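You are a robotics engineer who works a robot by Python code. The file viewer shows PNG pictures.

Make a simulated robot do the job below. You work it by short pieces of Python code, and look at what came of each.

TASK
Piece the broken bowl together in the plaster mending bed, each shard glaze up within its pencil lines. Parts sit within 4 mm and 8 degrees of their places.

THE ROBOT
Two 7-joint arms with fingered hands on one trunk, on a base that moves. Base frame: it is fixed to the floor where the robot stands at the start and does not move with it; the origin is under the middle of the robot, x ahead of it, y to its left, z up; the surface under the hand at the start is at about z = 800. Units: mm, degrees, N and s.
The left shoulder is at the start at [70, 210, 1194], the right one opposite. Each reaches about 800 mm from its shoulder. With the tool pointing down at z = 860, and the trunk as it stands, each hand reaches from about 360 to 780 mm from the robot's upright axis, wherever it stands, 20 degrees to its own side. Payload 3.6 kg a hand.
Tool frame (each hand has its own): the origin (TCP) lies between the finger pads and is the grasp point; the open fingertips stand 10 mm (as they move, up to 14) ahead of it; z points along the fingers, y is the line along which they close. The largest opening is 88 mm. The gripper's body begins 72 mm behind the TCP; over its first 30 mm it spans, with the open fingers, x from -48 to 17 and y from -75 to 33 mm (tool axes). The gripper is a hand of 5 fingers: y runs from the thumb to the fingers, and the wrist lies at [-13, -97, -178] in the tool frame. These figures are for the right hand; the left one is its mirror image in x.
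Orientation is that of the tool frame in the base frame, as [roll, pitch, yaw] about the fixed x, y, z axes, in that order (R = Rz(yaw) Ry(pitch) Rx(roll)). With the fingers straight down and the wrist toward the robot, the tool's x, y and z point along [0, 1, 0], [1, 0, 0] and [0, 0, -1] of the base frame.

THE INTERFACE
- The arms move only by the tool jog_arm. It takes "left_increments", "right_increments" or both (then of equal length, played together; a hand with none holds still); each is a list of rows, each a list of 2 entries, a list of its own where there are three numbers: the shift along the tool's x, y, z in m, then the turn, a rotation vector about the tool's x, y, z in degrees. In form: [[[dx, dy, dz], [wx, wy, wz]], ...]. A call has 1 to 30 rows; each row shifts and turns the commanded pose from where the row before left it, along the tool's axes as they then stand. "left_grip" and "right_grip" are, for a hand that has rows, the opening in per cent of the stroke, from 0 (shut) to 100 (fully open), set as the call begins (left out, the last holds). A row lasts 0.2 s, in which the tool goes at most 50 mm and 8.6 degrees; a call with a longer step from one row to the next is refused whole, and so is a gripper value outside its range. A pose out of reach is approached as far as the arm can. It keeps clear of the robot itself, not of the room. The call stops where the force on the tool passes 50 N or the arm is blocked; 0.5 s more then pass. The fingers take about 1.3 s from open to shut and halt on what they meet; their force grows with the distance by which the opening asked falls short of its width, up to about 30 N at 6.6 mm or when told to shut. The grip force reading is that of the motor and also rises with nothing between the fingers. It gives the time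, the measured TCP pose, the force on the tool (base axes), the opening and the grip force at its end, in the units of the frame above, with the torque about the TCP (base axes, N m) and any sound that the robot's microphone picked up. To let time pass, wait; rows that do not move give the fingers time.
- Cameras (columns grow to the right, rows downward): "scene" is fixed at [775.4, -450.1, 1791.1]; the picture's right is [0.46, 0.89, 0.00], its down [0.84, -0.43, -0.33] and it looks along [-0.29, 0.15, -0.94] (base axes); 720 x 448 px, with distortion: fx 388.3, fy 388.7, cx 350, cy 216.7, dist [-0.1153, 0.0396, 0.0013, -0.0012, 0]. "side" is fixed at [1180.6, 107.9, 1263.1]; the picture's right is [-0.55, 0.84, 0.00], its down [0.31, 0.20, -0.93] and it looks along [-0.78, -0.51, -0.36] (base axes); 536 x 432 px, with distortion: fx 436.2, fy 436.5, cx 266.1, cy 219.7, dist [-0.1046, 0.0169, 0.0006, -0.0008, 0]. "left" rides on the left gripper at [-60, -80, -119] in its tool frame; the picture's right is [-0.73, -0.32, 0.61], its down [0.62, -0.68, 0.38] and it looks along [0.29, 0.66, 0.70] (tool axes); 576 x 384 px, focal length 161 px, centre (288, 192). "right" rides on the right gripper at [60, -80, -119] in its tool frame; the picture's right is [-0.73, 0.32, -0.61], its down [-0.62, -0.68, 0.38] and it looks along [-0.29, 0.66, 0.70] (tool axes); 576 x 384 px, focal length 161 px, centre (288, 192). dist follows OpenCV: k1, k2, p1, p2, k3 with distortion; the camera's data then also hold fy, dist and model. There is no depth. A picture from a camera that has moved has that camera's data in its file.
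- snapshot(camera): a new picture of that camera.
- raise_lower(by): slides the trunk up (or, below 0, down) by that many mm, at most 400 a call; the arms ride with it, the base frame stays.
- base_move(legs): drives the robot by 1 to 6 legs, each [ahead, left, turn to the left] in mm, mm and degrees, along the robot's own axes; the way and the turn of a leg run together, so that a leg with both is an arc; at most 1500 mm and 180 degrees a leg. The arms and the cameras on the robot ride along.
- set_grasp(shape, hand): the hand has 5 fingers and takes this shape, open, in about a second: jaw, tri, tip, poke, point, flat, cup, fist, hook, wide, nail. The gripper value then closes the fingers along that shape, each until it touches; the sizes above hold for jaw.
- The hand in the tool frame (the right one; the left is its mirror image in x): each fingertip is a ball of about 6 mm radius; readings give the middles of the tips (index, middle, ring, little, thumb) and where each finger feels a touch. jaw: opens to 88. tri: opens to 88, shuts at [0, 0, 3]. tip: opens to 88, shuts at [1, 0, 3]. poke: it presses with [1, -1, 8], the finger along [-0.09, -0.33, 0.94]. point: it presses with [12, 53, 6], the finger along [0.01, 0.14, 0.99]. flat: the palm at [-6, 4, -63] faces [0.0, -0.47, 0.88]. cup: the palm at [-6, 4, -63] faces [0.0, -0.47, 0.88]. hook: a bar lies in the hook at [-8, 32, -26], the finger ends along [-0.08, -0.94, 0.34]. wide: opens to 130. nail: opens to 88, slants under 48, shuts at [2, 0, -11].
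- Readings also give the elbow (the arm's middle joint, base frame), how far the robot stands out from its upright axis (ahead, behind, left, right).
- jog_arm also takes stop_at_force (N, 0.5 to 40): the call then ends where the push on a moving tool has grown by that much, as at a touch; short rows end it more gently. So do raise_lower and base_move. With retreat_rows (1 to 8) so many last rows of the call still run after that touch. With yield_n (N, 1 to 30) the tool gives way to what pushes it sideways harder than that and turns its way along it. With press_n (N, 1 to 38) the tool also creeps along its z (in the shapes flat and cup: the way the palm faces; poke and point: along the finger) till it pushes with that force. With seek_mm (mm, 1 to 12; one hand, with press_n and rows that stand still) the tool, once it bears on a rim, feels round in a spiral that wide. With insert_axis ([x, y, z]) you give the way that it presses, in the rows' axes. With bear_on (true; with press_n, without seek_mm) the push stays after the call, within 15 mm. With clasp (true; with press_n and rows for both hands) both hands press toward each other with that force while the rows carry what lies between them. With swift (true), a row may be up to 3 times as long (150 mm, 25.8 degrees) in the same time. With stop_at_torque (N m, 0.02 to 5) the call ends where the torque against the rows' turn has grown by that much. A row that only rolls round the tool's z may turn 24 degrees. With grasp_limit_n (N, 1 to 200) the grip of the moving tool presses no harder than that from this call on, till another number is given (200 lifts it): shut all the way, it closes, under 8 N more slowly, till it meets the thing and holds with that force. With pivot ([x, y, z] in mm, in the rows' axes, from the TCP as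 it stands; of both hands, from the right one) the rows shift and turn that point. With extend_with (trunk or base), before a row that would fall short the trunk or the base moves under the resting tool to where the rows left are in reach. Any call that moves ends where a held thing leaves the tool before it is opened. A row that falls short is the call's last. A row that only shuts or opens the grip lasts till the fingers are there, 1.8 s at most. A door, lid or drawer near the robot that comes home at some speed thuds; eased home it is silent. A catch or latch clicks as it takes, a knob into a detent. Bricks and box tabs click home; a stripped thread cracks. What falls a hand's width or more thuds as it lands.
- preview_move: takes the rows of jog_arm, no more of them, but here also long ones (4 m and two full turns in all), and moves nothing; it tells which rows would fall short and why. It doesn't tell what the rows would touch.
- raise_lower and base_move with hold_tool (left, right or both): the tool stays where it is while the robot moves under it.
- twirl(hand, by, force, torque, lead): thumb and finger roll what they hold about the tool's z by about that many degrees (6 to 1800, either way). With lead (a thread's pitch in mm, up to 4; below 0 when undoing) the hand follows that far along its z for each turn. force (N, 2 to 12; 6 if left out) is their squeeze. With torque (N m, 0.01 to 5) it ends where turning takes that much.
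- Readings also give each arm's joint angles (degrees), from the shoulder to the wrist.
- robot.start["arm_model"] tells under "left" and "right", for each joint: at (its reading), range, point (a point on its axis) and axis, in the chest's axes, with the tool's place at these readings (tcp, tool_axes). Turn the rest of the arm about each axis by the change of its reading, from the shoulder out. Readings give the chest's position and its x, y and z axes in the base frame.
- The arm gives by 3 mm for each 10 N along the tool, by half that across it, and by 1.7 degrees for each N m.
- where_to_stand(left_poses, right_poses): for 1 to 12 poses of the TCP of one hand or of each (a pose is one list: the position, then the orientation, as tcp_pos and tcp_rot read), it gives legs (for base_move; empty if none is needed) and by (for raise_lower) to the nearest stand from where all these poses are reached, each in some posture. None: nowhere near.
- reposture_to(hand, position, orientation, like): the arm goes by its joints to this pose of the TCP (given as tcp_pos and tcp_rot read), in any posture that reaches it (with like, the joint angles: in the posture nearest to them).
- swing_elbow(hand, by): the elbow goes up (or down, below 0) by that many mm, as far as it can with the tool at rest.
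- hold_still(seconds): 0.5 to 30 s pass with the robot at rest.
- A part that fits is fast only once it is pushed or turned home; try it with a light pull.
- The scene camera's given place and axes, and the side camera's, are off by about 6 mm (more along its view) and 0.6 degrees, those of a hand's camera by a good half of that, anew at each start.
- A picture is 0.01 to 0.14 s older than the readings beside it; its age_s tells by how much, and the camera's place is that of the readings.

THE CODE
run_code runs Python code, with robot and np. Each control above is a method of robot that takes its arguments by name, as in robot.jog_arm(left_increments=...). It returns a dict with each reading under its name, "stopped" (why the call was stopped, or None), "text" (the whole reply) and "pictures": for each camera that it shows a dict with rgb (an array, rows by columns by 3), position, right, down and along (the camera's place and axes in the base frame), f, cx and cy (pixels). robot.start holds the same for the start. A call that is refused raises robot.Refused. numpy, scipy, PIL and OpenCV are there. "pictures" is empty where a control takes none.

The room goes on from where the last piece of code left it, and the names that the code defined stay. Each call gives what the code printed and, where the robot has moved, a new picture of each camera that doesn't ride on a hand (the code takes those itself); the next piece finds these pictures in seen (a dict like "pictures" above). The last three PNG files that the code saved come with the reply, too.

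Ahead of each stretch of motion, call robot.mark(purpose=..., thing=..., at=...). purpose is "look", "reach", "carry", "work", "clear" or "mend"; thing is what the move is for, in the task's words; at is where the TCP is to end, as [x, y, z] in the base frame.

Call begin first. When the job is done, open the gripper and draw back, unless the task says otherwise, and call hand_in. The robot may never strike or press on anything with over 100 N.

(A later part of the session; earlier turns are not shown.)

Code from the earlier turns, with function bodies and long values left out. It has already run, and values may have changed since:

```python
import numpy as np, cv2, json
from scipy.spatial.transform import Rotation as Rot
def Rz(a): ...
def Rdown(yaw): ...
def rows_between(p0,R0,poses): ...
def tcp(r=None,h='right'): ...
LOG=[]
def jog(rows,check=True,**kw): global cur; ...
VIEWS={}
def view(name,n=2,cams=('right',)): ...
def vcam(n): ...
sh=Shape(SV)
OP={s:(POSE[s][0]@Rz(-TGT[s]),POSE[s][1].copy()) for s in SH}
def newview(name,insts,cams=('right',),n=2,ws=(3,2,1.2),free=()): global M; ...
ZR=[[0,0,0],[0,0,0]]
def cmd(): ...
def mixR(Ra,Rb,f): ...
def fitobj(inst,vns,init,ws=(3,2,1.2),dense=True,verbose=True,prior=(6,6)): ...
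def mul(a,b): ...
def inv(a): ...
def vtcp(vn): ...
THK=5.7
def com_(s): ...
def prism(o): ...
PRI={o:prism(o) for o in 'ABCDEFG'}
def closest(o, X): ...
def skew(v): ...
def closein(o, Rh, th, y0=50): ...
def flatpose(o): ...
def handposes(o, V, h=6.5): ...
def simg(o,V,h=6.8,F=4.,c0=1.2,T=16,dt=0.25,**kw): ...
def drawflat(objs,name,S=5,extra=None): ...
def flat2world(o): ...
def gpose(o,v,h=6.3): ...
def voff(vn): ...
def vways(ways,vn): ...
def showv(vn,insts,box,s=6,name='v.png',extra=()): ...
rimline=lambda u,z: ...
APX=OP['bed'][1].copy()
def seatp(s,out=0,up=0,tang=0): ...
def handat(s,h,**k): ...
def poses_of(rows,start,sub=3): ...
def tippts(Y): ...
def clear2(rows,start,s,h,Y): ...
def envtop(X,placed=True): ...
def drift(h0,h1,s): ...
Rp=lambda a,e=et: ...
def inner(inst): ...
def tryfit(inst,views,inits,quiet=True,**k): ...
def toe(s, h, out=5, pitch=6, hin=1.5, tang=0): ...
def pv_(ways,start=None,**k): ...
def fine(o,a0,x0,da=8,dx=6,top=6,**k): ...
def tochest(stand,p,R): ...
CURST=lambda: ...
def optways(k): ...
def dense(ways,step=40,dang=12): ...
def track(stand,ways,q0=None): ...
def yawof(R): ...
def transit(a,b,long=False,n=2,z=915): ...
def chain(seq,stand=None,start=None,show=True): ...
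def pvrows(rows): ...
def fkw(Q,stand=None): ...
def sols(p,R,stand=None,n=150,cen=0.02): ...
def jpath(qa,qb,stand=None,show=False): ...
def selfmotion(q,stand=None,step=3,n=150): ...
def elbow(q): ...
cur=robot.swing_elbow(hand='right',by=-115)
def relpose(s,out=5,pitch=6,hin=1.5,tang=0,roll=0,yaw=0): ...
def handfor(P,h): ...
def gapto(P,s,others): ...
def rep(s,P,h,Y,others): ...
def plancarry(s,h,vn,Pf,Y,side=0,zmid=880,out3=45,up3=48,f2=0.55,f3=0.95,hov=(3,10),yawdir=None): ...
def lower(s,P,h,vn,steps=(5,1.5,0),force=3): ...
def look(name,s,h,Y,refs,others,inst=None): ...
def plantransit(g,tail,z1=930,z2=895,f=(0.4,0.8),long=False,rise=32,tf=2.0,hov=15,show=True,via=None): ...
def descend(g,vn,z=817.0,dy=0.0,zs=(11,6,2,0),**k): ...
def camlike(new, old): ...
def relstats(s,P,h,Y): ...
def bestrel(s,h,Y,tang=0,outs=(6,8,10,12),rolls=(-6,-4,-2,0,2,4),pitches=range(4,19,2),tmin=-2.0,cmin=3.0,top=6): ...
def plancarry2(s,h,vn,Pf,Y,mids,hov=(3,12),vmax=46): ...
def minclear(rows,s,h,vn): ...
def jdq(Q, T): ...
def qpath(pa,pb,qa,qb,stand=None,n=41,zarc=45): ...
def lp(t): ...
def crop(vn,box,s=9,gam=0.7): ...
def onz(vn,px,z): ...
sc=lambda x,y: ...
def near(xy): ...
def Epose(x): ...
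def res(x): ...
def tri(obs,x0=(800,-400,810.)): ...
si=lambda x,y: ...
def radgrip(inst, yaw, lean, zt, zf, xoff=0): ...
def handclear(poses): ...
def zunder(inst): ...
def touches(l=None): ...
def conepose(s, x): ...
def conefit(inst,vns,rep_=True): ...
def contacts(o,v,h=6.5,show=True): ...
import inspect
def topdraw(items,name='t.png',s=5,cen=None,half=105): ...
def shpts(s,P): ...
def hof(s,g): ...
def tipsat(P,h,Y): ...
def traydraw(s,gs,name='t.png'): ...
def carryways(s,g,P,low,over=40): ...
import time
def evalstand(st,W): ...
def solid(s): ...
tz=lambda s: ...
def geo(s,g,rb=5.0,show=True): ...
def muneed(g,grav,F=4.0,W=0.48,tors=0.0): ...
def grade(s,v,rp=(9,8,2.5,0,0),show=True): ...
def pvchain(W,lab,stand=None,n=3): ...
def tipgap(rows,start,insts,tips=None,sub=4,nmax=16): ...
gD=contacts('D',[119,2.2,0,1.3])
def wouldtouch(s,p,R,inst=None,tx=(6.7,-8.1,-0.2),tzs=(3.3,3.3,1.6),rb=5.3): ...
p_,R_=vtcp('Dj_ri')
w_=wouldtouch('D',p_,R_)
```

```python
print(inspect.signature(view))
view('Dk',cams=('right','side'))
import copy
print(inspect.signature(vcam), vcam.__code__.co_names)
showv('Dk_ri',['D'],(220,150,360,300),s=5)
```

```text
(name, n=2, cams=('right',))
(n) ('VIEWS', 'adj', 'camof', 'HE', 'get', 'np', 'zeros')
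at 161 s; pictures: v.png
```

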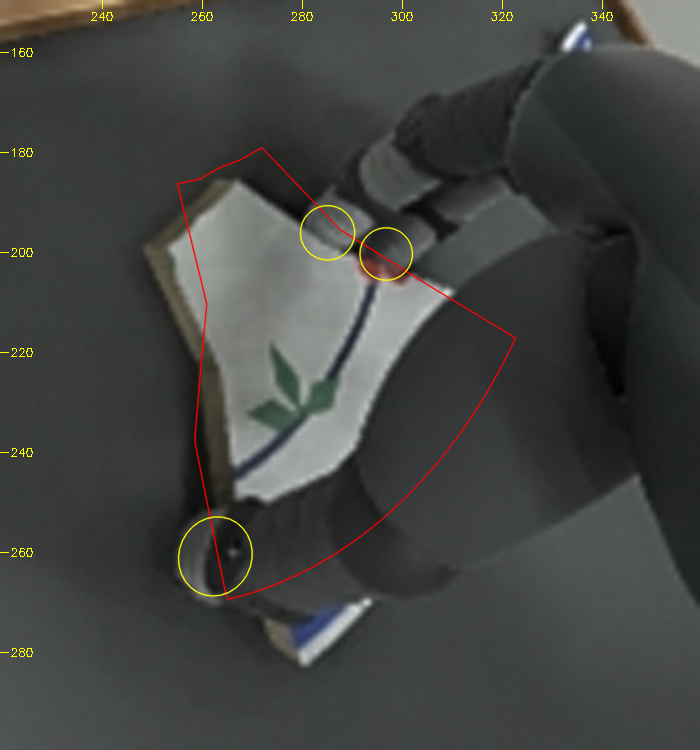

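```python
c0=OP['D'][0]@com_('D')+OP['D'][1]
def moved(P,c,dyaw,d):
    Rr=Rz(dyaw); return (Rr@P[0],Rr@(P[1]-c)+c+np.asarray(d,float))
best=None
for dyaw in (-12,-16,-20):
  for d in ((3,3,0),(5,5,0),(4,0,0)):
    try:
        r=fitobj('D@k',['Dk_ri'],moved(OP['D'],c0,dyaw,d),ws=(6,4,3,2,1.2),verbose=False)
        P=OP['D@k']; print(dyaw,d,r,(P[0]@com_('D')+P[1]-c0),np.degrees(Rot.from_matrix(P[0]@OP['D'][0].T).as_rotvec()))
    except Exception as e: print(e)
showv('Dk_ri',['D@k'],(220,150,360,300),s=5)
for i,l in enumerate(LOG):
    r=l if isinstance(l,dict) else [x for x in l if isinstance(x,dict) and 'time' in x][0]
    if r.get('right_touch') and r['right_finger_force']>1.5:
        T=np.array(r['right_fingertips']); o=[]
        for j in (0,1,4):
            if r['right_touch'][j]:
                d=np.array(r['right_touch'][j])-T[j]; o.append((d.round(1).tolist(),round(np.hypot(d[0],d[2])/abs(d[1]),2)))
        print(i,r['time'],np.round(r['right_tcp_pos']),r['right_gripper_width'],r['right_finger_force'],o)
```

```text
-12 (3, 3, 0) (array([[ 1.  , -0.08,  0.06],
       [ 0.03,  0.84,  0.54],
       [-0.09, -0.53,  0.84]]), array([ 450.65, -587.52,  816.43])) [2.96 6.15 0.81] [-1.25  0.97 13.65]
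-12 (5, 5, 0) (array([[ 1.  , -0.08,  0.06],
       [ 0.03,  0.84,  0.54],
       [-0.09, -0.54,  0.84]]), array([ 450.66, -587.53,  816.51])) [3.   6.14 0.82] [-1.31  0.95 13.63]
-12 (4, 0, 0) (array([[ 1.  , -0.08,  0.06],
       [ 0.03,  0.84,  0.54],
       [-0.09, -0.53,  0.84]]), array([ 450.64, -587.52,  816.42])) [2.97 6.15 0.81] [-1.25  0.95 13.64]
-16 (3, 3, 0) (array([[ 1.  , -0.08,  0.06],
       [ 0.03,  0.84,  0.54],
       [-0.09, -0.53,  0.84]]), array([ 450.55, -587.51,  816.23])) [2.91 6.17 0.76] [-1.14  0.96 13.62]
-16 (5, 5, 0) (array([[ 1.  , -0.07,  0.06],
       [ 0.03,  0.84,  0.54],
       [-0.09, -0.53,  0.84]]), array([ 450.6 , -587.65,  816.48])) [3.21 6.   1.15] [-1.09  0.65 13.42]
-16 (4, 0, 0) (array([[ 1.  , -0.08,  0.06],
       [ 0.03,  0.84,  0.54],
       [-0.09, -0.53,  0.84]]), array([ 450.64, -587.52,  816.4 ])) [2.96 6.15 0.81] [-1.24  0.96 13.65]
-20 (3, 3, 0) (array([[ 0.98, -0.16,  0.15],
       [ 0.06,  0.85,  0.52],
       [-0.21, -0.5 ,  0.84]]), array([ 443.96, -583.66,  804.13])) [ -5.54  10.2  -10.33] [ 1.08  7.92 14.95]
-20 (5, 5, 0) (array([[ 0.87,  0.44,  0.21],
       [-0.46,  0.62,  0.63],
       [ 0.15, -0.65,  0.75]]), array([ 411.71, -568.7 ,  816.77])) [-0.01 10.33 -6.92] [-13.57  -8.75 -16.65]
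-20 (4, 0, 0) (array([[ 1.  , -0.08,  0.06],
       [ 0.03,  0.84,  0.54],
       [-0.09, -0.53,  0.84]]), array([ 450.63, -587.52,  816.39])) [2.95 6.16 0.8 ] [-1.23  0.96 13.65]
2 15.6 [ 397. -524.  823.] 48.0 5.9 [([-1.6, -3.6, 0.3], np.float64(0.45)), ([-0.2, -4.4, 0.6], np.float64(0.14)), ([1.1, 4.7, 0.2], np.float64(0.24))]
3 20.1 [ 848. -407.  876.] 48.6 5.4 [([-1.5, -3.6, -0.5], np.float64(0.44)), ([0.3, -3.7, 0.8], np.float64(0.23)), ([1.9, 4.8, 0.0], np.float64(0.4))]
4 21.6 [ 847. -409.  855.] 46.7 6.0 [([-1.2, -3.9, 0.4], np.float64(0.32)), ([0.9, -4.7, 1.5], np.float64(0.37)), ([0.2, 5.0, -0.2], np.float64(0.06))]
9 31.4 [ 532. -250.  816.] 74.0 5.2 [([2.6, -2.3, 2.1], np.float64(1.45)), ([-1.2, -1.4, 4.2], np.float64(3.12)), ([0.3, 3.3, 2.8], np.float64(0.85))]
13 53.4 [ 531. -246.  817.] 56.1 6.2 [([-0.5, -3.5, 1.2], np.float64(0.37)), ([1.2, -5.1, 0.9], np.float64(0.29)), ([1.4, 4.7, 0.9], np.float64(0.35))]
14 54.6 [ 532. -247.  832.] 57.2 5.6 [([0.9, -4.0, 0.5], np.float64(0.26)), ([0.6, -4.9, 0.4], np.float64(0.15)), ([0.9, 3.0, -1.3], np.float64(0.53))]
18 63.4 [ 592. -282.  817.] 64.5 3.1 [([2.4, -3.9, 0.4], np.float64(0.62)), ([0.4, -3.1, 3.2], np.float64(1.04)), ([1.2, 5.1, 2.2], np.float64(0.49))]
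19 66.4 [ 801. -370.  886.] 64.7 2.4 [([2.0, -4.4, 0.1], np.float64(0.46)), ([1.4, -4.2, 0.8], np.float64(0.38)), ([0.6, 5.3, 0.5], np.float64(0.15))]
20 68.4 [ 801. -370.  881.] 64.7 2.6 [([2.2, -4.1, -0.1], np.float64(0.54)), ([0.9, -3.8, 1.0], np.float64(0.35)), ([1.8, 4.8, 0.3], np.float64(0.38))]
21 69.7 [ 802. -374.  878.] 64.7 3.1 [([3.0, -4.2, 0.5], np.float64(0.72)), ([0.2, -3.5, 0.8], np.float64(0.24)), ([0.7, 4.0, 0.7], np.float64(0.25))]
22 70.2 [ 803. -373.  877.] 64.7 3.1 [([2.7, -4.3, 0.5], np.float64(0.64)), ([1.1, -3.5, 1.7], np.float64(0.58)), ([0.9, 3.2, 1.2], np.float64(0.47))]
24 72.5 [ 803. -373.  877.] 67.0 2.8 [([0.6, -4.6, 3.9], np.float64(0.86)), ([0.8, -5.6, 2.3], np.float64(0.43)), ([2.8, 2.6, 1.6], np.float64(1.24))]
25 74.2 [ 798. -366.  883.] 60.6 3.3 [([0.2, -2.1, 5.0], np.float64(2.38)), ([0.4, -2.6, 3.8], np.float64(1.47)), ([2.5, 2.0, 5.4], np.float64(2.98))]
26 75.0 [ 803. -368.  882.] 52.1 2.3 [([-0.7, -1.0, 5.2], np.float64(5.25)), ([2.9, -0.9, 5.1], np.float64(6.52)), ([-1.3, -1.9, 5.8], np.float64(3.13))]
32 88.1 [ 356. -326.  816.] 58.6 3.3 [([0.7, -4.1, 0.3], np.float64(0.19)), ([-2.5, -1.2, 4.5], np.float64(4.29)), ([-1.9, 4.4, 1.0], np.float64(0.49))]
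33 91.1 [ 781. -433.  898.] 58.1 2.7 [([-1.0, -3.9, 0.6], np.float64(0.3)), ([-1.2, -4.5, -0.2], np.float64(0.27)), ([-0.8, 5.2, 1.4], np.float64(0.31))]
34 92.8 [ 782. -429.  888.] 57.6 3.2 [([-2.2, -4.5, 0.6], np.float64(0.51)), ([0.5, -5.1, -0.1], np.float64(0.1)), ([-1.0, 4.9, 1.1], np.float64(0.3))]
38 103.6 [ 416. -195.  817.] 69.8 2.8 [([1.4, -4.1, -2.1], np.float64(0.62)), ([-1.1, -0.3, 3.6], np.float64(12.55)), ([1.7, 5.7, 1.1], np.float64(0.36))]
39 108.0 [ 907. -392.  889.] 72.5 2.8 [([2.0, -5.6, -2.9], np.float64(0.63)), ([1.3, -3.8, 1.5], np.float64(0.52)), ([2.7, 5.1, -0.6], np.float64(0.54))]
40 109.2 [ 898. -395.  881.] 72.7 2.9 [([1.7, -5.2, -2.5], np.float64(0.58)), ([2.4, -3.1, 1.8], np.float64(0.97)), ([0.4, 5.4, -0.9], np.float64(0.18))]
41 109.9 [ 899. -394.  881.] 70.3 2.8 [([1.8, -6.2, -2.9], np.float64(0.55)), ([2.4, -2.9, 1.7], np.float64(1.01)), ([-1.4, 3.1, 2.4], np.float64(0.9))]
45 131.0 [ 492. -400.  818.] 76.1 3.2 [([3.2, -4.3, 1.6], np.float64(0.83)), ([-1.8, -3.6, 0.7], np.float64(0.54)), ([1.4, 4.3, -3.0], np.float64(0.77))]
51 145.1 [ 737. -460.  815.] 78.0 4.0 [([-0.6, -6.0, -2.4], np.float64(0.41)), ([1.1, -3.5, -5.0], np.float64(1.46)), ([0.0, 5.4, -1.5], np.float64(0.28))]
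52 146.7 [ 710. -509.  842.] 76.8 4.0 [([-0.1, -5.1, -3.6], np.float64(0.71)), ([1.2, -2.6, -2.1], np.float64(0.93)), ([-0.6, 5.1, -1.5], np.float64(0.32))]
53 149.2 [ 826. -476.  885.] 76.8 4.4 [([-0.1, -5.4, -2.0], np.float64(0.37)), ([1.4, -2.5, -2.8], np.float64(1.25)), ([0.1, 5.4, -1.9], np.float64(0.35))]
54 150.3 [ 827. -469.  872.] 76.8 3.3 [([0.1, -5.2, -1.8], np.float64(0.35)), ([1.3, -2.9, -2.9], np.float64(1.1)), ([0.0, 4.3, -1.7], np.float64(0.4))]
61 161.1 [ 464. -524.  819.] 64.2 3.8 [([-0.7, -4.6, 1.2], np.float64(0.3)), ([-1.3, -4.2, 2.5], np.float64(0.67)), ([-2.4, 3.8, 0.6], np.float64(0.65))]
at 161 s; pictures: v.png
```

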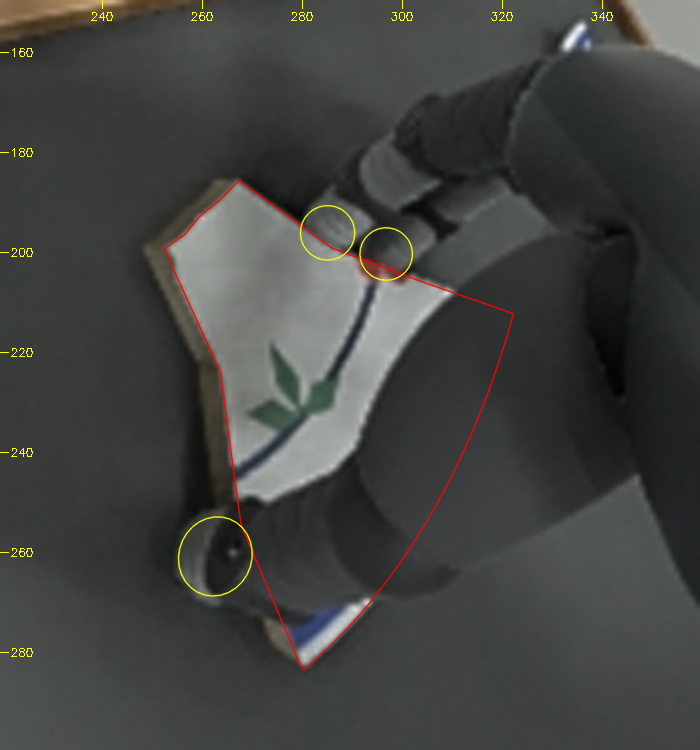

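```python
fitobj('D@k',['Dk_ri'],moved(OP['D'],c0,14,(3,6,0)),verbose=False)
# carry the camera correction of the view just before (same arm pose)
pj,Rj=vtcp('Dj_ri'); pk,Rk=vtcp('Dk_ri'); print(pj,pk)
hk=mul(inv((Rk,pk)),OP['D@k']); Pk=mul((Rj,pj+(tcp()[0]-np.array(VIEWS['Dj_ri']['state']['right_tcp_pos']))),hk)
T=np.array(cur['right_fingertips'])[[0,1,4]]
Xo=(T-hk[1])@hk[0]; Q,d,H=closest('D',Xo)[:3]; N=((Q-Xo)@hk[0].T)/d[:,None]
print('d',d,'H',H,'N',N,'com',hk[0]@com_('D')+hk[1])
C=T+N*d[:,None]; ax=C[2]-C[:2].mean(0); ax/=np.linalg.norm(ax)
print('ratio',[round(float(np.tan(np.arccos(abs(n@ax)))),2) for n in N])
print('lowest',((PRI['D']-[0,0,THK])@Pk[0].T+Pk[1])[:,2].min())
items=[('pts',shpts('D',Pk),'black'),('ball',(Pk[0]@com_('D')+Pk[1])[None],'gray'),('ball',T@Rj.T+pj,'red')]
topdraw(items,'t.png',s=5,cen=pj[:2],half=70)
```

```text
[ 464.5  -523.81  818.17] [ 464.05 -524.99  818.62]
d [3.82 4.07 3.62] H [5.68 5.58 5.19] N [[-0.33 -0.87  0.37]
 [-0.33 -0.87  0.37]
 [-0.55  0.81  0.19]] com [-9.84  5.38  4.93]
ratio [0.58, 0.58, 0.71]
lowest 808.3676374081024
at 161 s; pictures: t.png
```

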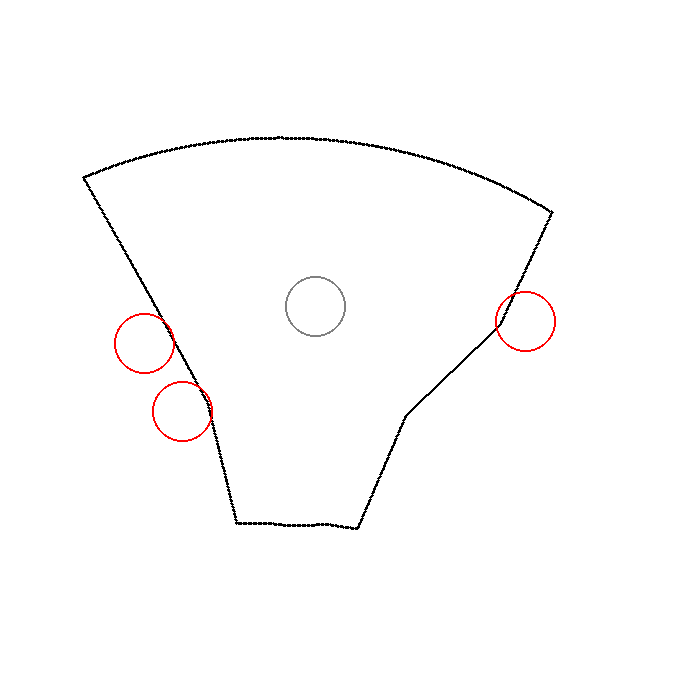

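```python
def closeall(s,P,ps,Rs,tx=(6.7,-8.1,0.0),tzs=(3.4,3.0,1.8),rb=4.6):
    # ps (n,3), Rs (n,3,3): step each finger in until it meets the edge
    n=len(ps); Y=np.tile([62.,62.,-62.],(n,1)); sg=np.array([1,1,-1.])
    for it in range(22):
        T=np.stack([np.tile(tx,(n,1)),Y,np.tile(tzs,(n,1))],2)
        B=np.einsum('nij,nkj->nki',Rs,T)+ps[:,None]
        Xo=(B-P[1])@P[0]; Q,d,H=closest(s,Xo)[:3]
        Y=Y-sg*np.clip(d-rb,-1,12)
    N=np.einsum('nkj,nji->nki',(Q-Xo)@P[0].T,Rs)/d[...,None]
    return T,N,d,H,B
def ratios(T,N,com,gv,F=4.0,W=0.48,rb=4.6):
    C=T+rb*N; cf=C[:,:2].mean(1); ax=C[:,2]-cf; L=np.linalg.norm(ax,axis=1,keepdims=True); ax/=L
    t=((com-cf)*ax).sum(1,keepdims=True)/L
    ft=-F*ax-W*t*gv; f=(F*ax-W*(1-t)*gv)/2
    tq=(np.cross(com-cf,W*gv)*ax).sum(1,keepdims=True)
    e=C[:,0]-C[:,1]; e-=ax*(e*ax).sum(1,keepdims=True); le=np.linalg.norm(e,axis=1,keepdims=True); k=np.cross(ax,e/le)*(-tq/le)
    Fs=np.stack([f+k,f-k,ft],1); fn=(Fs*N).sum(2); r=np.linalg.norm(Fs-fn[...,None]*N,axis=2)/np.maximum(fn,1e-3)
    return r
def gripset(s,P,yaws,xs,tilts=(0,),hs=(5.5,),leans=(0,)):
    c=P[0]@com_(s)+P[1]; out_=P[0]@np.r_[com_(s)[:2]/np.linalg.norm(com_(s)[:2])*0.854,0.52]; oy=np.degrees(np.arctan2(out_[1],out_[0]))
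    V_=[];ps=[];Rs=[]
    for y in yaws:
        for tl in tilts:
          for ln in leans:
            R=Rdown(oy+y)@Rot.from_euler('xy',[tl,ln],degrees=True).as_matrix()
            low=(np.array([[6.7,44,3.4],[-8.1,44,3.0],[0,-44,1.8]])@R.T)[:,2].min()
            for h in hs:
                for x in xs:
                    p=c+x*R[:,0]; p[2]=808.8+h-low; V_.append((y,x,tl,h,ln)); ps.append(p); Rs.append(R)
    return np.array(V_),np.array(ps),np.array(Rs),c,oy
def rate(s,P,ps,Rs,F=4.0):
    c=P[0]@com_(s)+P[1]; res=[]
    for dx,dz in ((0,0),(1.5,0),(-1.5,0),(0,0.9),(0,-0.6)):
        pp=ps+dx*Rs[:,:,0]+[0,0,dz]
        T,N,d,H,B=closeall(s,P,pp,Rs); com=np.einsum('nj,nji->ni',c-pp,Rs); gv=-Rs[:,2,:]
        r=ratios(T,N,com,gv,F); r[np.abs(d-4.6)>0.3]=9
        span=T[:,:2,1].max(1)-T[:,2,1]
        if dx==0 and dz==0: base=(T,N,H,r,span,com)
        res.append(r.max(1))
    return np.array(res),base
OP['D@k']=Pk
V_,ps,Rs,c,oy=gripset('D',Pk,range(0,360,3),np.arange(-9,9.1,1.5),tilts=(0,1.5,-1.5))
t0=time.time(); res,base=rate('D',Pk,ps,Rs); print(oy,time.time()-t0)
sc=res.max(0); sc[base[4]>94]=9
for y0 in range(0,360,15):
    m=np.where((V_[:,0]>=y0)&(V_[:,0]<y0+15))[0]; i=m[sc[m].argmin()]
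    if sc[i]<1.0: print(V_[i],'worst %.2f'%sc[i],'nom',base[3][i],'span %.0f'%base[4][i],'H',base[2][i],'Nz',base[1][i][:,2])
```

```text
84.71035042648026 12.925302028656006
[ 3.  -1.5  0.   5.5  0. ] worst 0.73 nom [0.31 0.4  0.72] span 87 H [-3.21 -3.58  2.31] Nz [0.2  0.31 0.54]
[27.   9.   0.   5.5  0. ] worst 0.80 nom [0.75 0.43 0.65] span 94 H [ 0.17 -2.67  3.56] Nz [-0.5   0.06  0.47]
[42.   0.   0.   5.5  0. ] worst 0.69 nom [0.62 0.57 0.69] span 82 H [ 0.91 -2.45  1.97] Nz [-0.49  0.    0.18]
[45.   1.5  0.   5.5  0. ] worst 0.68 nom [0.65 0.55 0.62] span 83 H [ 2.01 -1.9   1.97] Nz [-0.49 -0.12  0.18]
[60.   1.5 -1.5  5.5  0. ] worst 0.95 nom [0.37 0.88 0.64] span 91 H [5.57 0.16 5.85] Nz [-0.34 -0.51  0.4 ]
[87.   0.   0.   5.5  0. ] worst 0.93 nom [0.82 0.85 0.39] span 91 H [7.42 8.2  5.15] Nz [-0.04 -0.3   0.2 ]
[102.    4.5   0.    5.5   0. ] worst 0.68 nom [0.53 0.47 0.68] span 83 H [6.29 7.13 5.15] Nz [0.24 0.05 0.2 ]
[117.    3.   -1.5   5.5   0. ] worst 0.56 nom [0.49 0.49 0.24] span 89 H [5.15 6.03 5.12] Nz [ 0.33  0.27 -0.19]
[132.    1.5   0.    5.5   0. ] worst 0.61 nom [0.52 0.54 0.57] span 86 H [ 4.51  5.88 -1.57] Nz [ 0.22  0.33 -0.19]
[135.    1.5   0.    5.5   0. ] worst 0.63 nom [0.57 0.59 0.49] span 86 H [ 4.48  5.71 -2.08] Nz [ 0.22  0.36 -0.07]
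[150.   -1.5  -1.5   5.5   0. ] worst 0.98 nom [0.96 0.69 0.4 ] span 86 H [ 3.49  4.63 -2.76] Nz [0.2  0.33 0.1 ]
[177.    0.   -1.5   5.5   0. ] worst 0.82 nom [0.77 0.79 0.37] span 89 H [ 3.24  4.45 -3.49] Nz [0.52 0.51 0.31]
[183.    1.5  -1.5   5.5   0. ] worst 0.79 nom [0.74 0.76 0.37] span 88 H [ 4.57  2.93 -3.48] Nz [0.52 0.52 0.31]
[222.    0.    0.    5.5   0. ] worst 0.67 nom [0.58 0.66 0.48] span 85 H [ 5.83  3.41 -2.2 ] Nz [ 0.38  0.18 -0.05]
[225.    0.    0.    5.5   0. ] worst 0.61 nom [0.53 0.6  0.5 ] span 85 H [ 6.04  3.41 -1.73] Nz [ 0.34  0.18 -0.15]
[246.   -3.    0.    5.5   0. ] worst 0.72 nom [0.45 0.68 0.23] span 94 H [6.97 4.89 5.36] Nz [ 0.12  0.4  -0.23]
[267.    6.    0.    5.5   0. ] worst 0.91 nom [0.28 0.37 0.82] span 94 H [6.68 6.43 7.14] Nz [-0.05  0.04  0.01]
[276.    3.   -1.5   5.5   0. ] worst 0.62 nom [0.48 0.6  0.55] span 90 H [6.06 5.79 7.61] Nz [ 0.11  0.16 -0.07]
[285.   -3.    0.    5.5   0. ] worst 0.76 nom [0.69 0.7  0.62] span 87 H [6.81 6.48 5.04] Nz [-0.05  0.04  0.36]
[309.   -4.5  -1.5   5.5   0. ] worst 0.67 nom [0.59 0.48 0.53] span 88 H [-1.08  2.8   5.19] Nz [-0.32 -0.31  0.38]
[315.   -1.5   0.    5.5   0. ] worst 0.70 nom [0.6  0.66 0.6 ] span 85 H [-1.82  1.05  2.66] Nz [-0.15 -0.49  0.22]
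[333.   -9.    1.5   5.5   0. ] worst 0.79 nom [0.43 0.51 0.62] span 94 H [-2.6  -0.73  0.74] Nz [ 0.06 -0.34  0.42]
[357.    0.    0.    5.5   0. ] worst 0.74 nom [0.33 0.38 0.73] span 87 H [-3.29 -3.51  2.36] Nz [0.22 0.29 0.54]
at 161 s; pictures: none, as the robot has not moved
```

```python
V_,ps,Rs,c,oy=gripset('D',Pk,list(range(96,110,2))+list(range(122,146,2))+list(range(216,234,2)),np.arange(-6,6.1,1.0),tilts=(0,1,-1,-2),hs=(5.5,6.2))
res,base=rate('D',Pk,ps,Rs)
sc=res.max(0); sc[base[4]>94]=9
cands=[]
for y0 in sorted(set(V_[:,0])):
    m=np.where(V_[:,0]==y0)[0]; i=m[sc[m].argmin()]; cands.append(i)
    print(i,V_[i],'worst %.2f'%sc[i],'nom',base[3][i],'span %.0f'%base[4][i],'H',base[2][i],'Nz',base[1][i][:,2],'comx %.1f'%base[5][i][0])
```

```text
54 [96.  -4.  -1.   5.5  0. ] worst 0.71 nom [0.57 0.61 0.46] span 92 H [7.19 8.02 6.67] Nz [-0.03 -0.23 -0.03] comx 4.0
157 [98.  -5.  -1.   5.5  0. ] worst 0.69 nom [0.54 0.57 0.51] span 93 H [7.19 8.02 6.83] Nz [-0.03 -0.22 -0.04] comx 5.0
272 [100.    6.   -1.    5.5   0. ] worst 0.66 nom [0.52 0.51 0.56] span 82 H [6.36 7.13 6.66] Nz [ 0.19  0.01 -0.01] comx -6.0
365 [102.   -5.   -1.    5.5   0. ] worst 0.66 nom [0.48 0.45 0.61] span 93 H [7.11 7.72 6.79] Nz [ 0.02 -0.17 -0.05] comx 5.0
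501 [104.    1.   -2.    5.5   0. ] worst 0.70 nom [0.67 0.56 0.66] span 87 H [5.24 6.05 6.9 ] Nz [ 0.33  0.25 -0.05] comx -1.0
573 [106.   -5.   -1.    5.5   0. ] worst 0.72 nom [0.44 0.35 0.44] span 94 H [6.96 7.61 6.27] Nz [ 0.06 -0.12 -0.06] comx 5.0
677 [108.   -5.   -1.    5.5   0. ] worst 0.66 nom [0.44 0.32 0.13] span 94 H [6.79 7.52 5.24] Nz [ 0.08 -0.09 -0.14] comx 5.0
831 [122.    6.   -2.    6.2   0. ] worst 0.61 nom [0.32 0.61 0.32] span 88 H [2.34 3.77 3.72] Nz [ 0.18  0.32 -0.3 ] comx -6.0
880 [124.    3.    1.    6.2   0. ] worst 0.66 nom [0.4  0.63 0.62] span 88 H [ 3.51  5.11 -1.61] Nz [ 0.23  0.37 -0.17] comx -3.0
984 [126.    3.    1.    6.2   0. ] worst 0.66 nom [0.42 0.62 0.57] span 88 H [ 3.51  4.99 -2.08] Nz [ 0.23  0.37 -0.06] comx -3.0
1061 [128.    2.    0.    6.2   0. ] worst 0.65 nom [0.45 0.58 0.57] span 87 H [ 3.69  5.19 -1.28] Nz [ 0.22  0.36 -0.23] comx -2.0
1165 [130.    2.    0.    6.2   0. ] worst 0.62 nom [0.48 0.58 0.56] span 86 H [ 3.68  5.08 -1.71] Nz [ 0.22  0.36 -0.15] comx -2.0
1255 [132.    1.    0.    5.5   0. ] worst 0.60 nom [0.52 0.52 0.56] span 85 H [ 4.51  5.93 -1.67] Nz [ 0.22  0.32 -0.16] comx -1.0
1422 [134.   -1.   -1.    6.2   0. ] worst 0.60 nom [0.57 0.53 0.56] span 83 H [ 3.84  5.38 -1.61] Nz [ 0.2   0.34 -0.17] comx 1.0
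1554 [136.    1.   -2.    6.2   0. ] worst 0.59 nom [0.58 0.56 0.51] span 85 H [ 2.13  3.51 -1.43] Nz [ 0.18  0.32 -0.19] comx -1.0
1659 [138.    2.   -2.    6.2   0. ] worst 0.62 nom [0.61 0.59 0.46] span 86 H [ 2.04  3.29 -1.56] Nz [ 0.19  0.33 -0.17] comx -2.0
1764 [140.    3.   -2.    6.2   0. ] worst 0.66 nom [0.65 0.63 0.41] span 87 H [ 1.93  3.07 -1.68] Nz [ 0.19  0.33 -0.14] comx -3.0
1867 [142.    2.   -2.    6.2   0. ] worst 0.71 nom [0.7  0.62 0.41] span 87 H [ 1.9   3.06 -2.14] Nz [ 0.19  0.33 -0.04] comx -2.0
1958 [144.    2.   -2.    5.5   0. ] worst 0.76 nom [0.75 0.66 0.41] span 88 H [ 2.66  3.79 -1.77] Nz [ 0.19  0.33 -0.13] comx -2.0
2074 [216.    1.   -2.    6.2   0. ] worst 0.82 nom [0.58 0.8  0.44] span 85 H [ 3.33  0.92 -2.36] Nz [0.37 0.16 0.01] comx -1.0
2098 [218.   -1.    0.    6.2   0. ] worst 0.75 nom [0.64 0.74 0.53] span 87 H [ 4.56  2.59 -3.11] Nz [0.4  0.18 0.19] comx 1.0
2201 [220.   -2.    0.    6.2   0. ] worst 0.70 nom [0.65 0.68 0.48] span 88 H [ 4.58  2.59 -2.71] Nz [0.4  0.18 0.08] comx 2.0
2384 [222.   -1.   -2.    6.2   0. ] worst 0.65 nom [0.6  0.64 0.51] span 86 H [ 3.48  1.01 -1.12] Nz [ 0.37  0.15 -0.26] comx 1.0
2490 [224.    1.   -2.    6.2   0. ] worst 0.63 nom [0.56 0.62 0.54] span 83 H [ 3.86  1.09 -1.22] Nz [ 0.37  0.15 -0.24] comx -1.0
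2503 [226.    1.    0.    5.5   0. ] worst 0.60 nom [0.47 0.59 0.52] span 84 H [ 6.13  3.4  -1.77] Nz [ 0.31  0.18 -0.14] comx -1.0
2608 [228.    2.    0.    5.5   0. ] worst 0.61 nom [0.39 0.56 0.58] span 83 H [ 6.39  3.4  -1.64] Nz [ 0.26  0.18 -0.17] comx -2.0
2724 [230.    1.    0.    6.2   0. ] worst 0.64 nom [0.6  0.51 0.58] span 84 H [ 5.66  2.57 -1.67] Nz [ 0.4   0.18 -0.16] comx -1.0
2840 [232.    0.    1.    5.5   0. ] worst 0.65 nom [0.48 0.48 0.58] span 85 H [ 6.21  3.22 -1.85] Nz [ 0.3   0.2  -0.12] comx 0.0
at 161 s; pictures: none, as the robot has not moved
```

```python
def mkg(s,P,y,x,tl,h,show=True):
    V1,p1,R1,c,oy=gripset(s,P,[y],[x],tilts=(tl,),hs=(h,))
    T,N,d,H,B=closeall(s,P,p1,R1); mid=(T[0,:2,1].mean()+T[0,2,1])/2
    p=p1[0]+mid*R1[0][:,1]*[1,1,0]
    T,N,d,H,B=closeall(s,P,p[None],R1); res,base=rate(s,P,p[None],R1)
    g=dict(p=p,R=R1[0],Y=T[0,:,1],hand=mul(inv((R1[0],p)),P),N=N[0],H=H[0],T=T[0])
    g['com_t']=g['hand'][0]@com_(s)+g['hand'][1]
    if show: print(s,(y,x,tl,h),'p',p,'yaw %.1f'%yawof(R1[0]),'Y',g['Y'],'H',g['H'],'ratio',base[3][0],'worst %.2f'%res.max())
    return g
GG={}
for v in ((135,0,-1.5,6.0),(136,1,-2,6.2),(132,1,0,5.5),(102,-4,-1,5.5),(226,1,-1,5.8)):
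    g=mkg('D',Pk,*v); GG[v]=g
    bestrel('D',g['hand'],g['Y'],outs=(6,8,10,12),rolls=(-8,-6,-4,-2,0,2,4,6,8),pitches=range(4,23,2),top=3)
    Pr=relpose('D',10,10,2.5,0,4 if v[0]<180 else -4)
    pf,Rf=handfor(Pr,g['hand']); print('   tilted ratio',ratios(g['T'][None],g['N'][None],g['com_t'][None],-Rf[2][None]))
    pg,Rg=g['p'],g['R']; low=(680,-420)
    W=[(tcp()[0]+[0,0,14],tcp()[1]),(pg+[0,0,14],Rg),(pg,Rg),(np.r_[pg[:2],836],Rg),(np.r_[low,840],mixR(Rg,Rdown(yawof(Rf)),0.8) ),
       (np.r_[np.array(low)*0.8+0.2*pf[:2],915],mixR(Rg,Rf,0.6)),(pf+[0,0,40],Rf),(pf,Rf)]
    print('  ',pv_(W)[:200], track(CURST(),[tcp()]+W,np.array(cur['right_joint angles']))[1:4:2])
```

```text
D (135, 0, -1.5, 6.0) p [ 462.06 -511.53  817.75] yaw -140.3 Y [ 43.01  38.57 -40.88] H [ 3.09  4.54 -1.44] ratio [0.57 0.54 0.54] worst 0.59
   tilted ratio [[0.59 0.54 0.58]]
   every row is in reach (array([4.1]), array([[  68.88,   -3.1 ,  124.37,   72.25, -110.29,  -65.44,   46.13]]))
D (136, 1, -2, 6.2) p [ 462.61 -512.24  818.33] yaw -139.3 Y [ 43.65  38.3  -41.08] H [ 1.89  3.27 -1.61] ratio [0.58 0.55 0.5 ] worst 0.59
   tilted ratio [[0.6  0.55 0.54]]
   every row is in reach (array([3.59]), array([[  68.68,   -3.63,  123.73,   72.68, -109.45,  -65.04,   45.03]]))
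D (132, 1, 0, 5.5) p [ 463.57 -512.03  817.7 ] yaw -143.3 Y [ 43.47  40.24 -41.85] H [ 4.51  5.93 -1.67] ratio [0.52 0.52 0.56] worst 0.60
   tilted ratio [[0.54 0.51 0.6 ]]
   every row is in reach (array([5.56]), array([[  69.18,   -1.03,  126.  ,   69.59, -112.93,  -67.24,   50.14]]))
D (102, -4, -1, 5.5) p [ 462.66 -510.59  816.93] yaw -173.3 Y [ 41.51  47.59 -44.55] H [6.91 7.68 6.7 ] ratio [0.5  0.43 0.61] worst 0.68
out,pitch,hin,roll (10, 12, 2.5, 4) tips -1.4 low 2.0 hi 4.7 com [ 3.61 -0.22 15.86] drop 13.7
out,pitch,hin,roll (12, 12, 2.5, 4) tips -1.2 low 2.0 hi 4.8 com [ 5.61 -0.22 17.08] drop 13.7
out,pitch,hin,roll (12, 14, 1.5, 4) tips -0.9 low 1.0 hi 3.9 com [ 4.4  -0.22 17.15] drop 14.5
   tilted ratio [[0.41 0.37 0.56]]
   right hand would fall short: row 8 (row 8: joint 3, 6 at its end (1 is at the shoulder); short by 11.0 mm and 0.0 degrees; the last pose is in reach with the trunk moved by -50.0 mm; with extend_with  (array([0.]), array([[  66.64,   11.98,  139.94,   45.26, -137.09,  -81.  ,   91.46]]))
D (226, 1, -1, 5.8) p [ 454.93 -510.54  817.23] yaw -49.3 Y [ 39.37  42.34 -40.93] H [ 5.92  3.08 -0.64] ratio [0.52 0.59 0.61] worst 0.72
   tilted ratio [[0.51 0.62 0.65]]
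   right hand would fall short: row 2, 3, 4 (row 2: the arm is stretched; short by 2.0 mm and 8.0 degrees; another posture of the arm reaches the last pose; with extend_with the robot looks for a place f (array([19.02]), array([[-27.44,  40.07,  14.1 ,  89.2 ,  75.21, -52.23,  15.61]]))
at 161 s; pictures: scene, side
```

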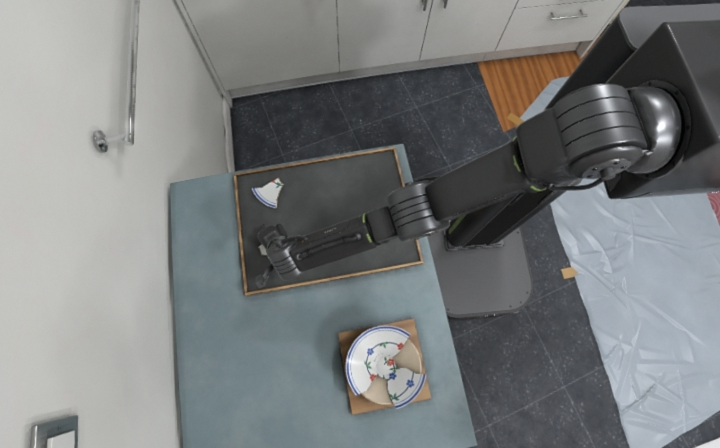

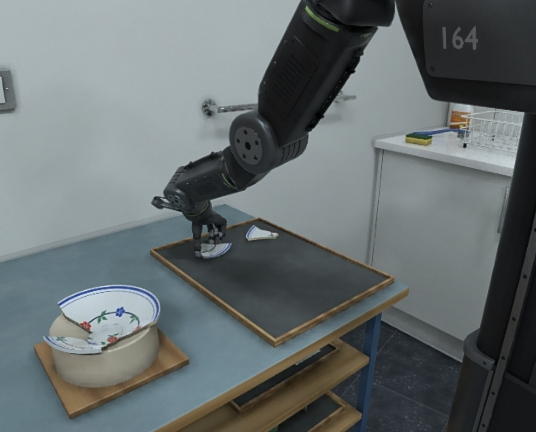

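```python
g=GG[(135,0,-1.5,6.0)]
print(relstats('D',relpose('D',10,10,2.5,0,4),g['hand'],g['Y']))
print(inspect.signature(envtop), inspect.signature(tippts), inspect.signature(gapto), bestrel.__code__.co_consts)
def heights(s,P):
    B=(PRI[s]-[0,0,THK])@P[0].T+P[1]; r=np.hypot(B[:,0]-APX[0],B[:,1]-APX[1])
    return B[:,2]-(APX[2]-THK+r*sh.tn), r
print(heights('D',relpose('D',0,0,0))[0].round(1)[::100])
for v in ((135,0,-1.5,6.0),(136,1,-2,6.2)):
  g=GG[v]; out=[]
  for o_ in (8,10,12,14):
    for pt in (0,2,4,6,8,10,12):
        for hin in (2.5,4,5.5,7):
            for rl in (0,3,6,9):
                for tg in (0,-2):
                    P=relpose('D',o_,pt,hin,tg,rl); x=relstats('D',P,g['hand'],g['Y'])
                    if x[0]>-1.2: out.append((round(heights('D',P)[0].max(),1),o_,pt,hin,rl,tg,np.round(x[:3],1)))
  out.sort(key=lambda a:a[0]); print(v); [print(a) for a in out[:12]]
```

```text
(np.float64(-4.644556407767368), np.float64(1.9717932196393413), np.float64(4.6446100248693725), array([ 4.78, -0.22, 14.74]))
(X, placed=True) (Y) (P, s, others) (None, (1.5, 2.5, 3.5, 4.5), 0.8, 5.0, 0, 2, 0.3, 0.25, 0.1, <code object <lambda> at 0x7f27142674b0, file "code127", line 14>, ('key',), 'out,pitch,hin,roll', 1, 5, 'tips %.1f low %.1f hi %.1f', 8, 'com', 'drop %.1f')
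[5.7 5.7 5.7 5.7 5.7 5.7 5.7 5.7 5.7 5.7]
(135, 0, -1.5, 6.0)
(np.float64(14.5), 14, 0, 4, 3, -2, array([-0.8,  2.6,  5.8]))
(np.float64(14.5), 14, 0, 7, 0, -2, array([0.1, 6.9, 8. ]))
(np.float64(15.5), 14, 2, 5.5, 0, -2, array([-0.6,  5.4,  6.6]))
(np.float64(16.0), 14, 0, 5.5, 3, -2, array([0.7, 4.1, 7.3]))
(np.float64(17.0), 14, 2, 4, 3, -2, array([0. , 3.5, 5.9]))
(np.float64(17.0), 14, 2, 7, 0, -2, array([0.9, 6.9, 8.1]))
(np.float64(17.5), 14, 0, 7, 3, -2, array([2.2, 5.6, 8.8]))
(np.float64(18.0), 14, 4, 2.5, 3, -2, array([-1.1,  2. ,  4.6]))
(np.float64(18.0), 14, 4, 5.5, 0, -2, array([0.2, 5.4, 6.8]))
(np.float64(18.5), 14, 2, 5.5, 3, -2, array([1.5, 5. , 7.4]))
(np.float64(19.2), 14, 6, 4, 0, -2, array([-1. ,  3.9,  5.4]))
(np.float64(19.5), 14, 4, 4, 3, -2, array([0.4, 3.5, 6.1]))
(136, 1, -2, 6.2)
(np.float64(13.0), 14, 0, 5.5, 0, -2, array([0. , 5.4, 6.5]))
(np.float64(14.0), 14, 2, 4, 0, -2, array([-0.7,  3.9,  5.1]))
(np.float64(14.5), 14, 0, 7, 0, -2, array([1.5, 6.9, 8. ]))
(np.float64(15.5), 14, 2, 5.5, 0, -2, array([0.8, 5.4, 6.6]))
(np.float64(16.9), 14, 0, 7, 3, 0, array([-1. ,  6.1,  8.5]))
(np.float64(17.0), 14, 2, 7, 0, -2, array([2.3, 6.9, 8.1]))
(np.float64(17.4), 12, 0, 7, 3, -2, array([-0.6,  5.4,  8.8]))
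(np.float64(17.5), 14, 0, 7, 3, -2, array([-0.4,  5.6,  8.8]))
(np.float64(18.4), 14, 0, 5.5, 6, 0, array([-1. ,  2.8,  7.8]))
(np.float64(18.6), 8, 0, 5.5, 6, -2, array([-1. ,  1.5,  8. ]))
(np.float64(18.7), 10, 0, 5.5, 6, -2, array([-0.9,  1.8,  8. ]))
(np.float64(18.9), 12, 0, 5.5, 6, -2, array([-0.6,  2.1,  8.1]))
at 161 s; pictures: none, as the robot has not moved
```

```python
g=GG[(135,0,-1.5,6.0)]
robot.mark(purpose='mend',thing='shard D, which turned in the grip',at=[float(x) for x in g['p']])
p0,R0=vtcp('Dj_ri')
ways=[(p0,R0),(p0+[0,0,5],R0),(p0+[0,0,13],R0)]
for f in (0.25,0.5,0.75,1.0): ways.append((np.r_[p0[:2]*(1-f)+g['p'][:2]*f,833 if f<1 else 830],mixR(R0,g['R'],f)))
rows=rows_between(*cmd(),vways(ways,'Dj_ri')); rows[0]=ZR
print([round(np.linalg.norm(r[1]),1) for r in rows])
jog(rows,right_grip=97)
view('Dl')
fitobj('D@l',['Dl_ri'],OP['D@k'])
P=OP['D@l']; print((P[0]@com_('D')+P[1]),(Pk[0]@com_('D')+Pk[1]),np.degrees(Rot.from_matrix(P[0]@Pk[0].T).as_rotvec()))
showv('Dl_ri',['D@l'],(210,150,360,310),s=5)
```

```text
[np.float64(0.0), np.float64(0.0), np.float64(0.0), np.float64(7.6), np.float64(7.6), np.float64(7.6), np.float64(7.6)]
t 164.3 stop None pos [462.5, -511.0, 829.9] rot [178.4, 0.1, -50.1] F [0.4, -0.1, 0.4] T [0.0, 0.02, 0.03] w 85.8 ff 0.0
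   tips [[7.7, 48.5, 3.0], [-8.1, 49.0, 2.6], [0.2, -49.3, 2.3]] q [-14.0, 19.6, 71.1, 59.8, -12.4, -48.5, 56.8] chest [709.6, 148.0, 1383.4]
    right joints allow a turn about the tool's z of [50.0, -40.0]
D@l edges {'Dl_ri': 48} dense ['Dl_ri'] sd [0.26 0.05 0.37 0.37 0.34 0.12]
[ 456.75 -513.91  813.92] [ 457.63 -515.21  813.23] [ 0.13 -0.79  0.29]
at 164 s; pictures: scene, side, v.png
```

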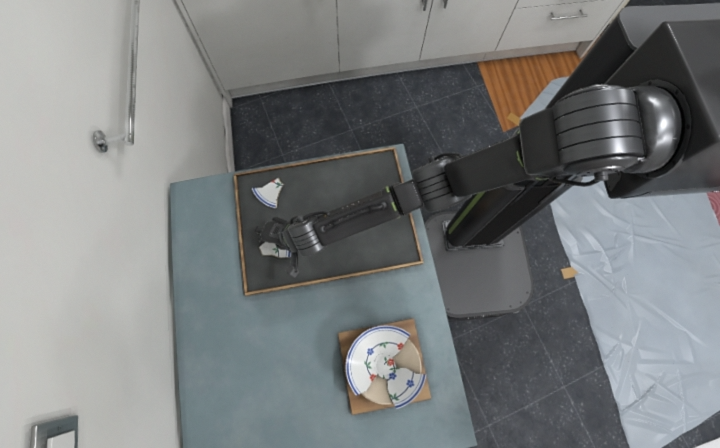

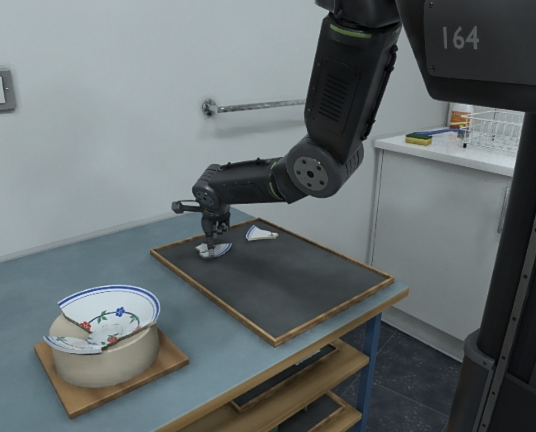

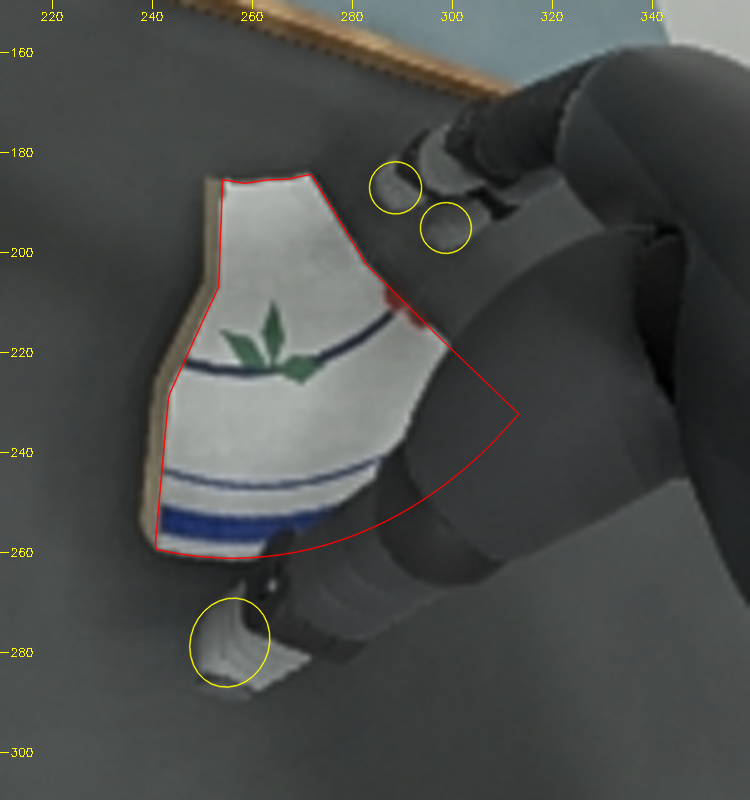

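```python
P=OP['D@l']; low_=((PRI['D']-[0,0,THK])@P[0].T+P[1])[:,2]; print('lowest',low_.min(), vtcp('Dl_ri')[0], cmd()[0])
# level the shard as it must rest on the tray
Pl=P
g=mkg('D',Pl,135,0,-1.5,6.0+(low_.min()-808.8))
for v in ((134,0,-1.0,5.8),(135,1,-1.5,5.8),(133,1,-1,5.8)): mkg('D',Pl,v[0],v[1],v[2],v[3]+(low_.min()-808.8))
Pr=relpose('D',13,3,4.5,-2,3); pf,Rf=handfor(Pr,g['hand'])
pg,Rg=g['p'],g['R']
for low in ((680,-420),(680,-450),(690,-480)):
    W=[(pg,Rg),(np.r_[pg[:2],836],Rg),(np.r_[low,840],mixR(Rg,Rdown(yawof(Rf)),0.8) ),
       (np.r_[np.array(low)*0.8+0.2*pf[:2],915],mixR(Rg,Rf,0.6)),(pf+[0,0,40],Rf),(pf,Rf)]
    print(low,pv_(W)[:200])
    for i in range(1,7): print('    ',track(CURST(),[tcp()]+W[:i],np.array(cur['right_joint angles']))[1:4:2])
print(pf,yawof(Rf))
```

```text
lowest 809.1718840804241 [ 462.33 -509.5   832.05] [ 461.76 -510.68  829.21]
D (135, 0, -1.5, np.float64(6.371884080424138)) p [ 461.04 -510.32  818.12] yaw -140.0 Y [ 42.84  38.39 -40.73] H [ 3.    4.38 -0.59] ratio [0.58 0.54 0.62] worst 0.73
D (134, 0, -1.0, np.float64(6.171884080424138)) p [ 461.16 -510.34  817.6 ] yaw -141.0 Y [ 42.73  38.86 -40.88] H [ 4.07  5.48 -0.23] ratio [0.57 0.55 0.71] worst 0.75
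D (135, 1, -1.5, np.float64(6.171884080424138)) p [ 461.64 -511.12  817.92] yaw -140.0 Y [ 43.32  38.58 -41.08] H [ 3.21  4.53 -0.14] ratio [0.57 0.56 0.7 ] worst 0.73
D (133, 1, -1, np.float64(6.171884080424138)) p [ 462.08 -511.02  817.6 ] yaw -142.0 Y [ 43.07  39.35 -41.31] H [4.06 5.43 0.23] ratio [0.54 0.56 0.72] worst 0.74
(680, -420) every row is in reach
     (array([33.01]), array([[-12.48,  20.76,  71.29,  54.58, -14.25, -45.05,  57.54]]))
     (array([31.92]), array([[-13.45,  19.28,  72.13,  60.57, -12.68, -49.08,  55.33]]))
     (array([14.2]), array([[  6.22,  -8.8 ,  66.24,  88.62, -43.68, -65.67,  67.57]]))
     (array([1.44]), array([[ 31.66,  -9.4 ,  83.34,  96.56, -58.85, -79.56,  32.3 ]]))
     (array([1.44]), array([[  71.67,  -13.01,  118.02,   86.08, -104.56,  -63.86,   43.96]]))
     (array([1.44]), array([[  68.75,   -9.3 ,  122.45,   78.29, -106.99,  -59.87,   48.93]]))
(680, -450) every row is in reach
     (array([33.01]), array([[-12.48,  20.76,  71.29,  54.58, -14.25, -45.05,  57.54]]))
     (array([31.92]), array([[-13.45,  19.28,  72.13,  60.57, -12.68, -49.08,  55.33]]))
     (array([15.77]), array([[  8.73,  -3.73,  66.87,  82.68, -43.95, -65.23,  67.52]]))
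     (array([2.5]), array([[ 33.73,  -5.22,  84.21,  91.3 , -60.47, -78.5 ,  32.71]]))
     (array([2.5]), array([[  71.69,  -13.  ,  118.05,   86.08, -104.59,  -63.84,   43.97]]))
     (array([2.5]), array([[  68.76,   -9.29,  122.47,   78.29, -107.01,  -59.85,   48.93]]))
(690, -480) every row is in reach
     (array([33.01]), array([[-12.48,  20.76,  71.29,  54.58, -14.25, -45.05,  57.54]]))
     (array([31.92]), array([[-13.45,  19.28,  72.13,  60.57, -12.68, -49.08,  55.33]]))
     (array([16.21]), array([[ 12.  ,   1.36,  66.43,  75.42, -45.48, -64.79,  69.08]]))
     (array([3.12]), array([[ 35.73,  -1.26,  83.94,  85.06, -62.47, -77.88,  34.8 ]]))
     (array([3.12]), array([[  71.67,  -13.01,  118.02,   86.08, -104.57,  -63.86,   43.96]]))
     (array([3.12]), array([[  68.75,   -9.3 ,  122.46,   78.29, -106.99,  -59.86,   48.93]]))
[ 863.3  -337.29  888.08] -147.65822853134148
at 164 s; pictures: scene, side
```

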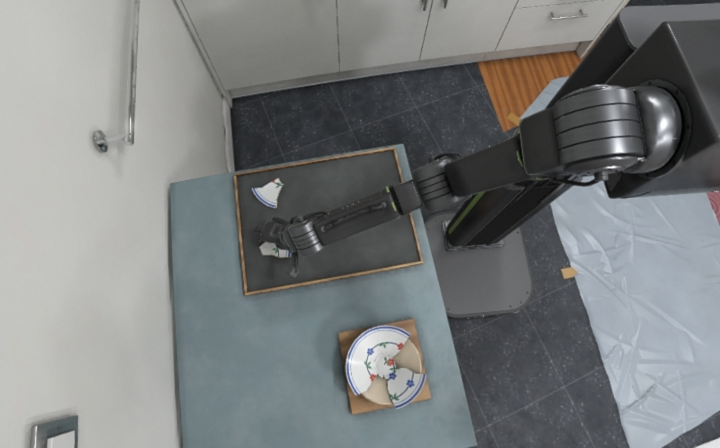

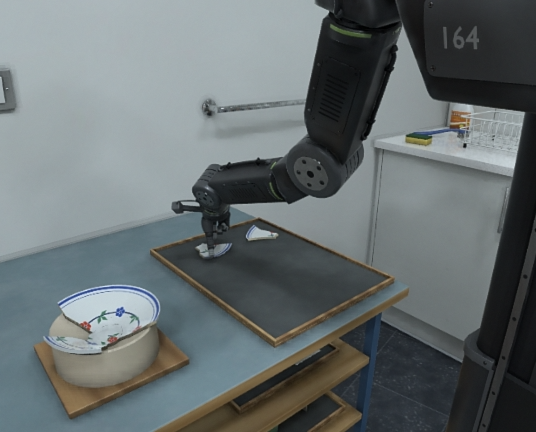

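```python
g=mkg('D',Pl,135,0,-1.15,6.37)
ways=[(g['p']+[0,0,dz],g['R']) for dz in (8,4,1.5,0)]
jog(rows_between(*cmd(),vways(ways,'Dl_ri'))+[ZR],stop_at_force=2.5)
def checkgrip(s,name,init):
    view(name); vn=name+'_ri'; inst=s+'@'+name
    fitobj(inst,[vn],init); P=OP[inst]; p,R=vtcp(vn)
    lo=((PRI[s]-[0,0,THK])@P[0].T+P[1])[:,2].min()
    res,base=rate(s,P,p[None],R[None])
    print('tcp',p,'rot',Rot.from_matrix(R).as_euler('xyz',degrees=True),'lowest %.1f'%lo,'roll vs init',np.degrees(Rot.from_matrix(P[0]@init[0].T).as_rotvec()))
    print('Y',base[0][0][:,1],'H',base[2][0],'N',base[1][0].tolist() and np.round(base[1][0],2).tolist(),'ratio',base[3][0],'com',base[5][0])
    return inst,vn
checkgrip('D','Dm',Pl); touches()
showv('Dm_ri',['D@Dm'],(210,150,360,310),s=5)
```

```text
D (135, 0, -1.15, 6.37) p [ 460.97 -510.37  817.85] yaw -140.0 Y [ 42.9   38.51 -40.79] H [ 3.63  5.   -0.56] ratio [0.58 0.55 0.63] worst 0.74
t 165.6 stop None pos [459.9, -510.8, 815.3] rot [178.5, 0.2, -49.7] F [-1.1, -0.6, 2.1] T [-0.02, 0.03, 0.0] w 85.6 ff 0.2
   tips [[7.7, 48.5, 3.0], [-8.1, 49.0, 2.6], [0.2, -49.3, 2.3]] q [-13.3, 21.0, 70.7, 54.4, -13.2, -44.7, 57.7] chest [709.9, 148.1, 1383.4]
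    right_touch [None, [-9.1, 50.7, 10.2], None, None, [-1.0, -49.1, 7.0]]
    right joints allow a turn about the tool's z of [40.0, -40.0]
D@Dm edges {'Dm_ri': 28} dense ['Dm_ri'] sd [0.3  0.08 0.42 0.4  0.38 0.18]
tcp [ 459.82 -511.48  815.81] rot [178.6    0.09 -49.8 ] lowest 807.7 roll vs init [0.21 0.48 0.08]
Y [ 42.63  38.4  -40.56] H [ 4.13  5.66 -0.17] N [[0.43, -0.88, 0.19], [0.16, -0.93, 0.33], [0.32, 0.83, -0.45]] ratio [0.6  0.55 0.7 ] com [0.38 5.21 3.57]
touch offsets [None, [-1.9, 1.7, 7.2], [-1.0, 0.2, 4.0]]
at 166 s; pictures: scene, side, v.png
```

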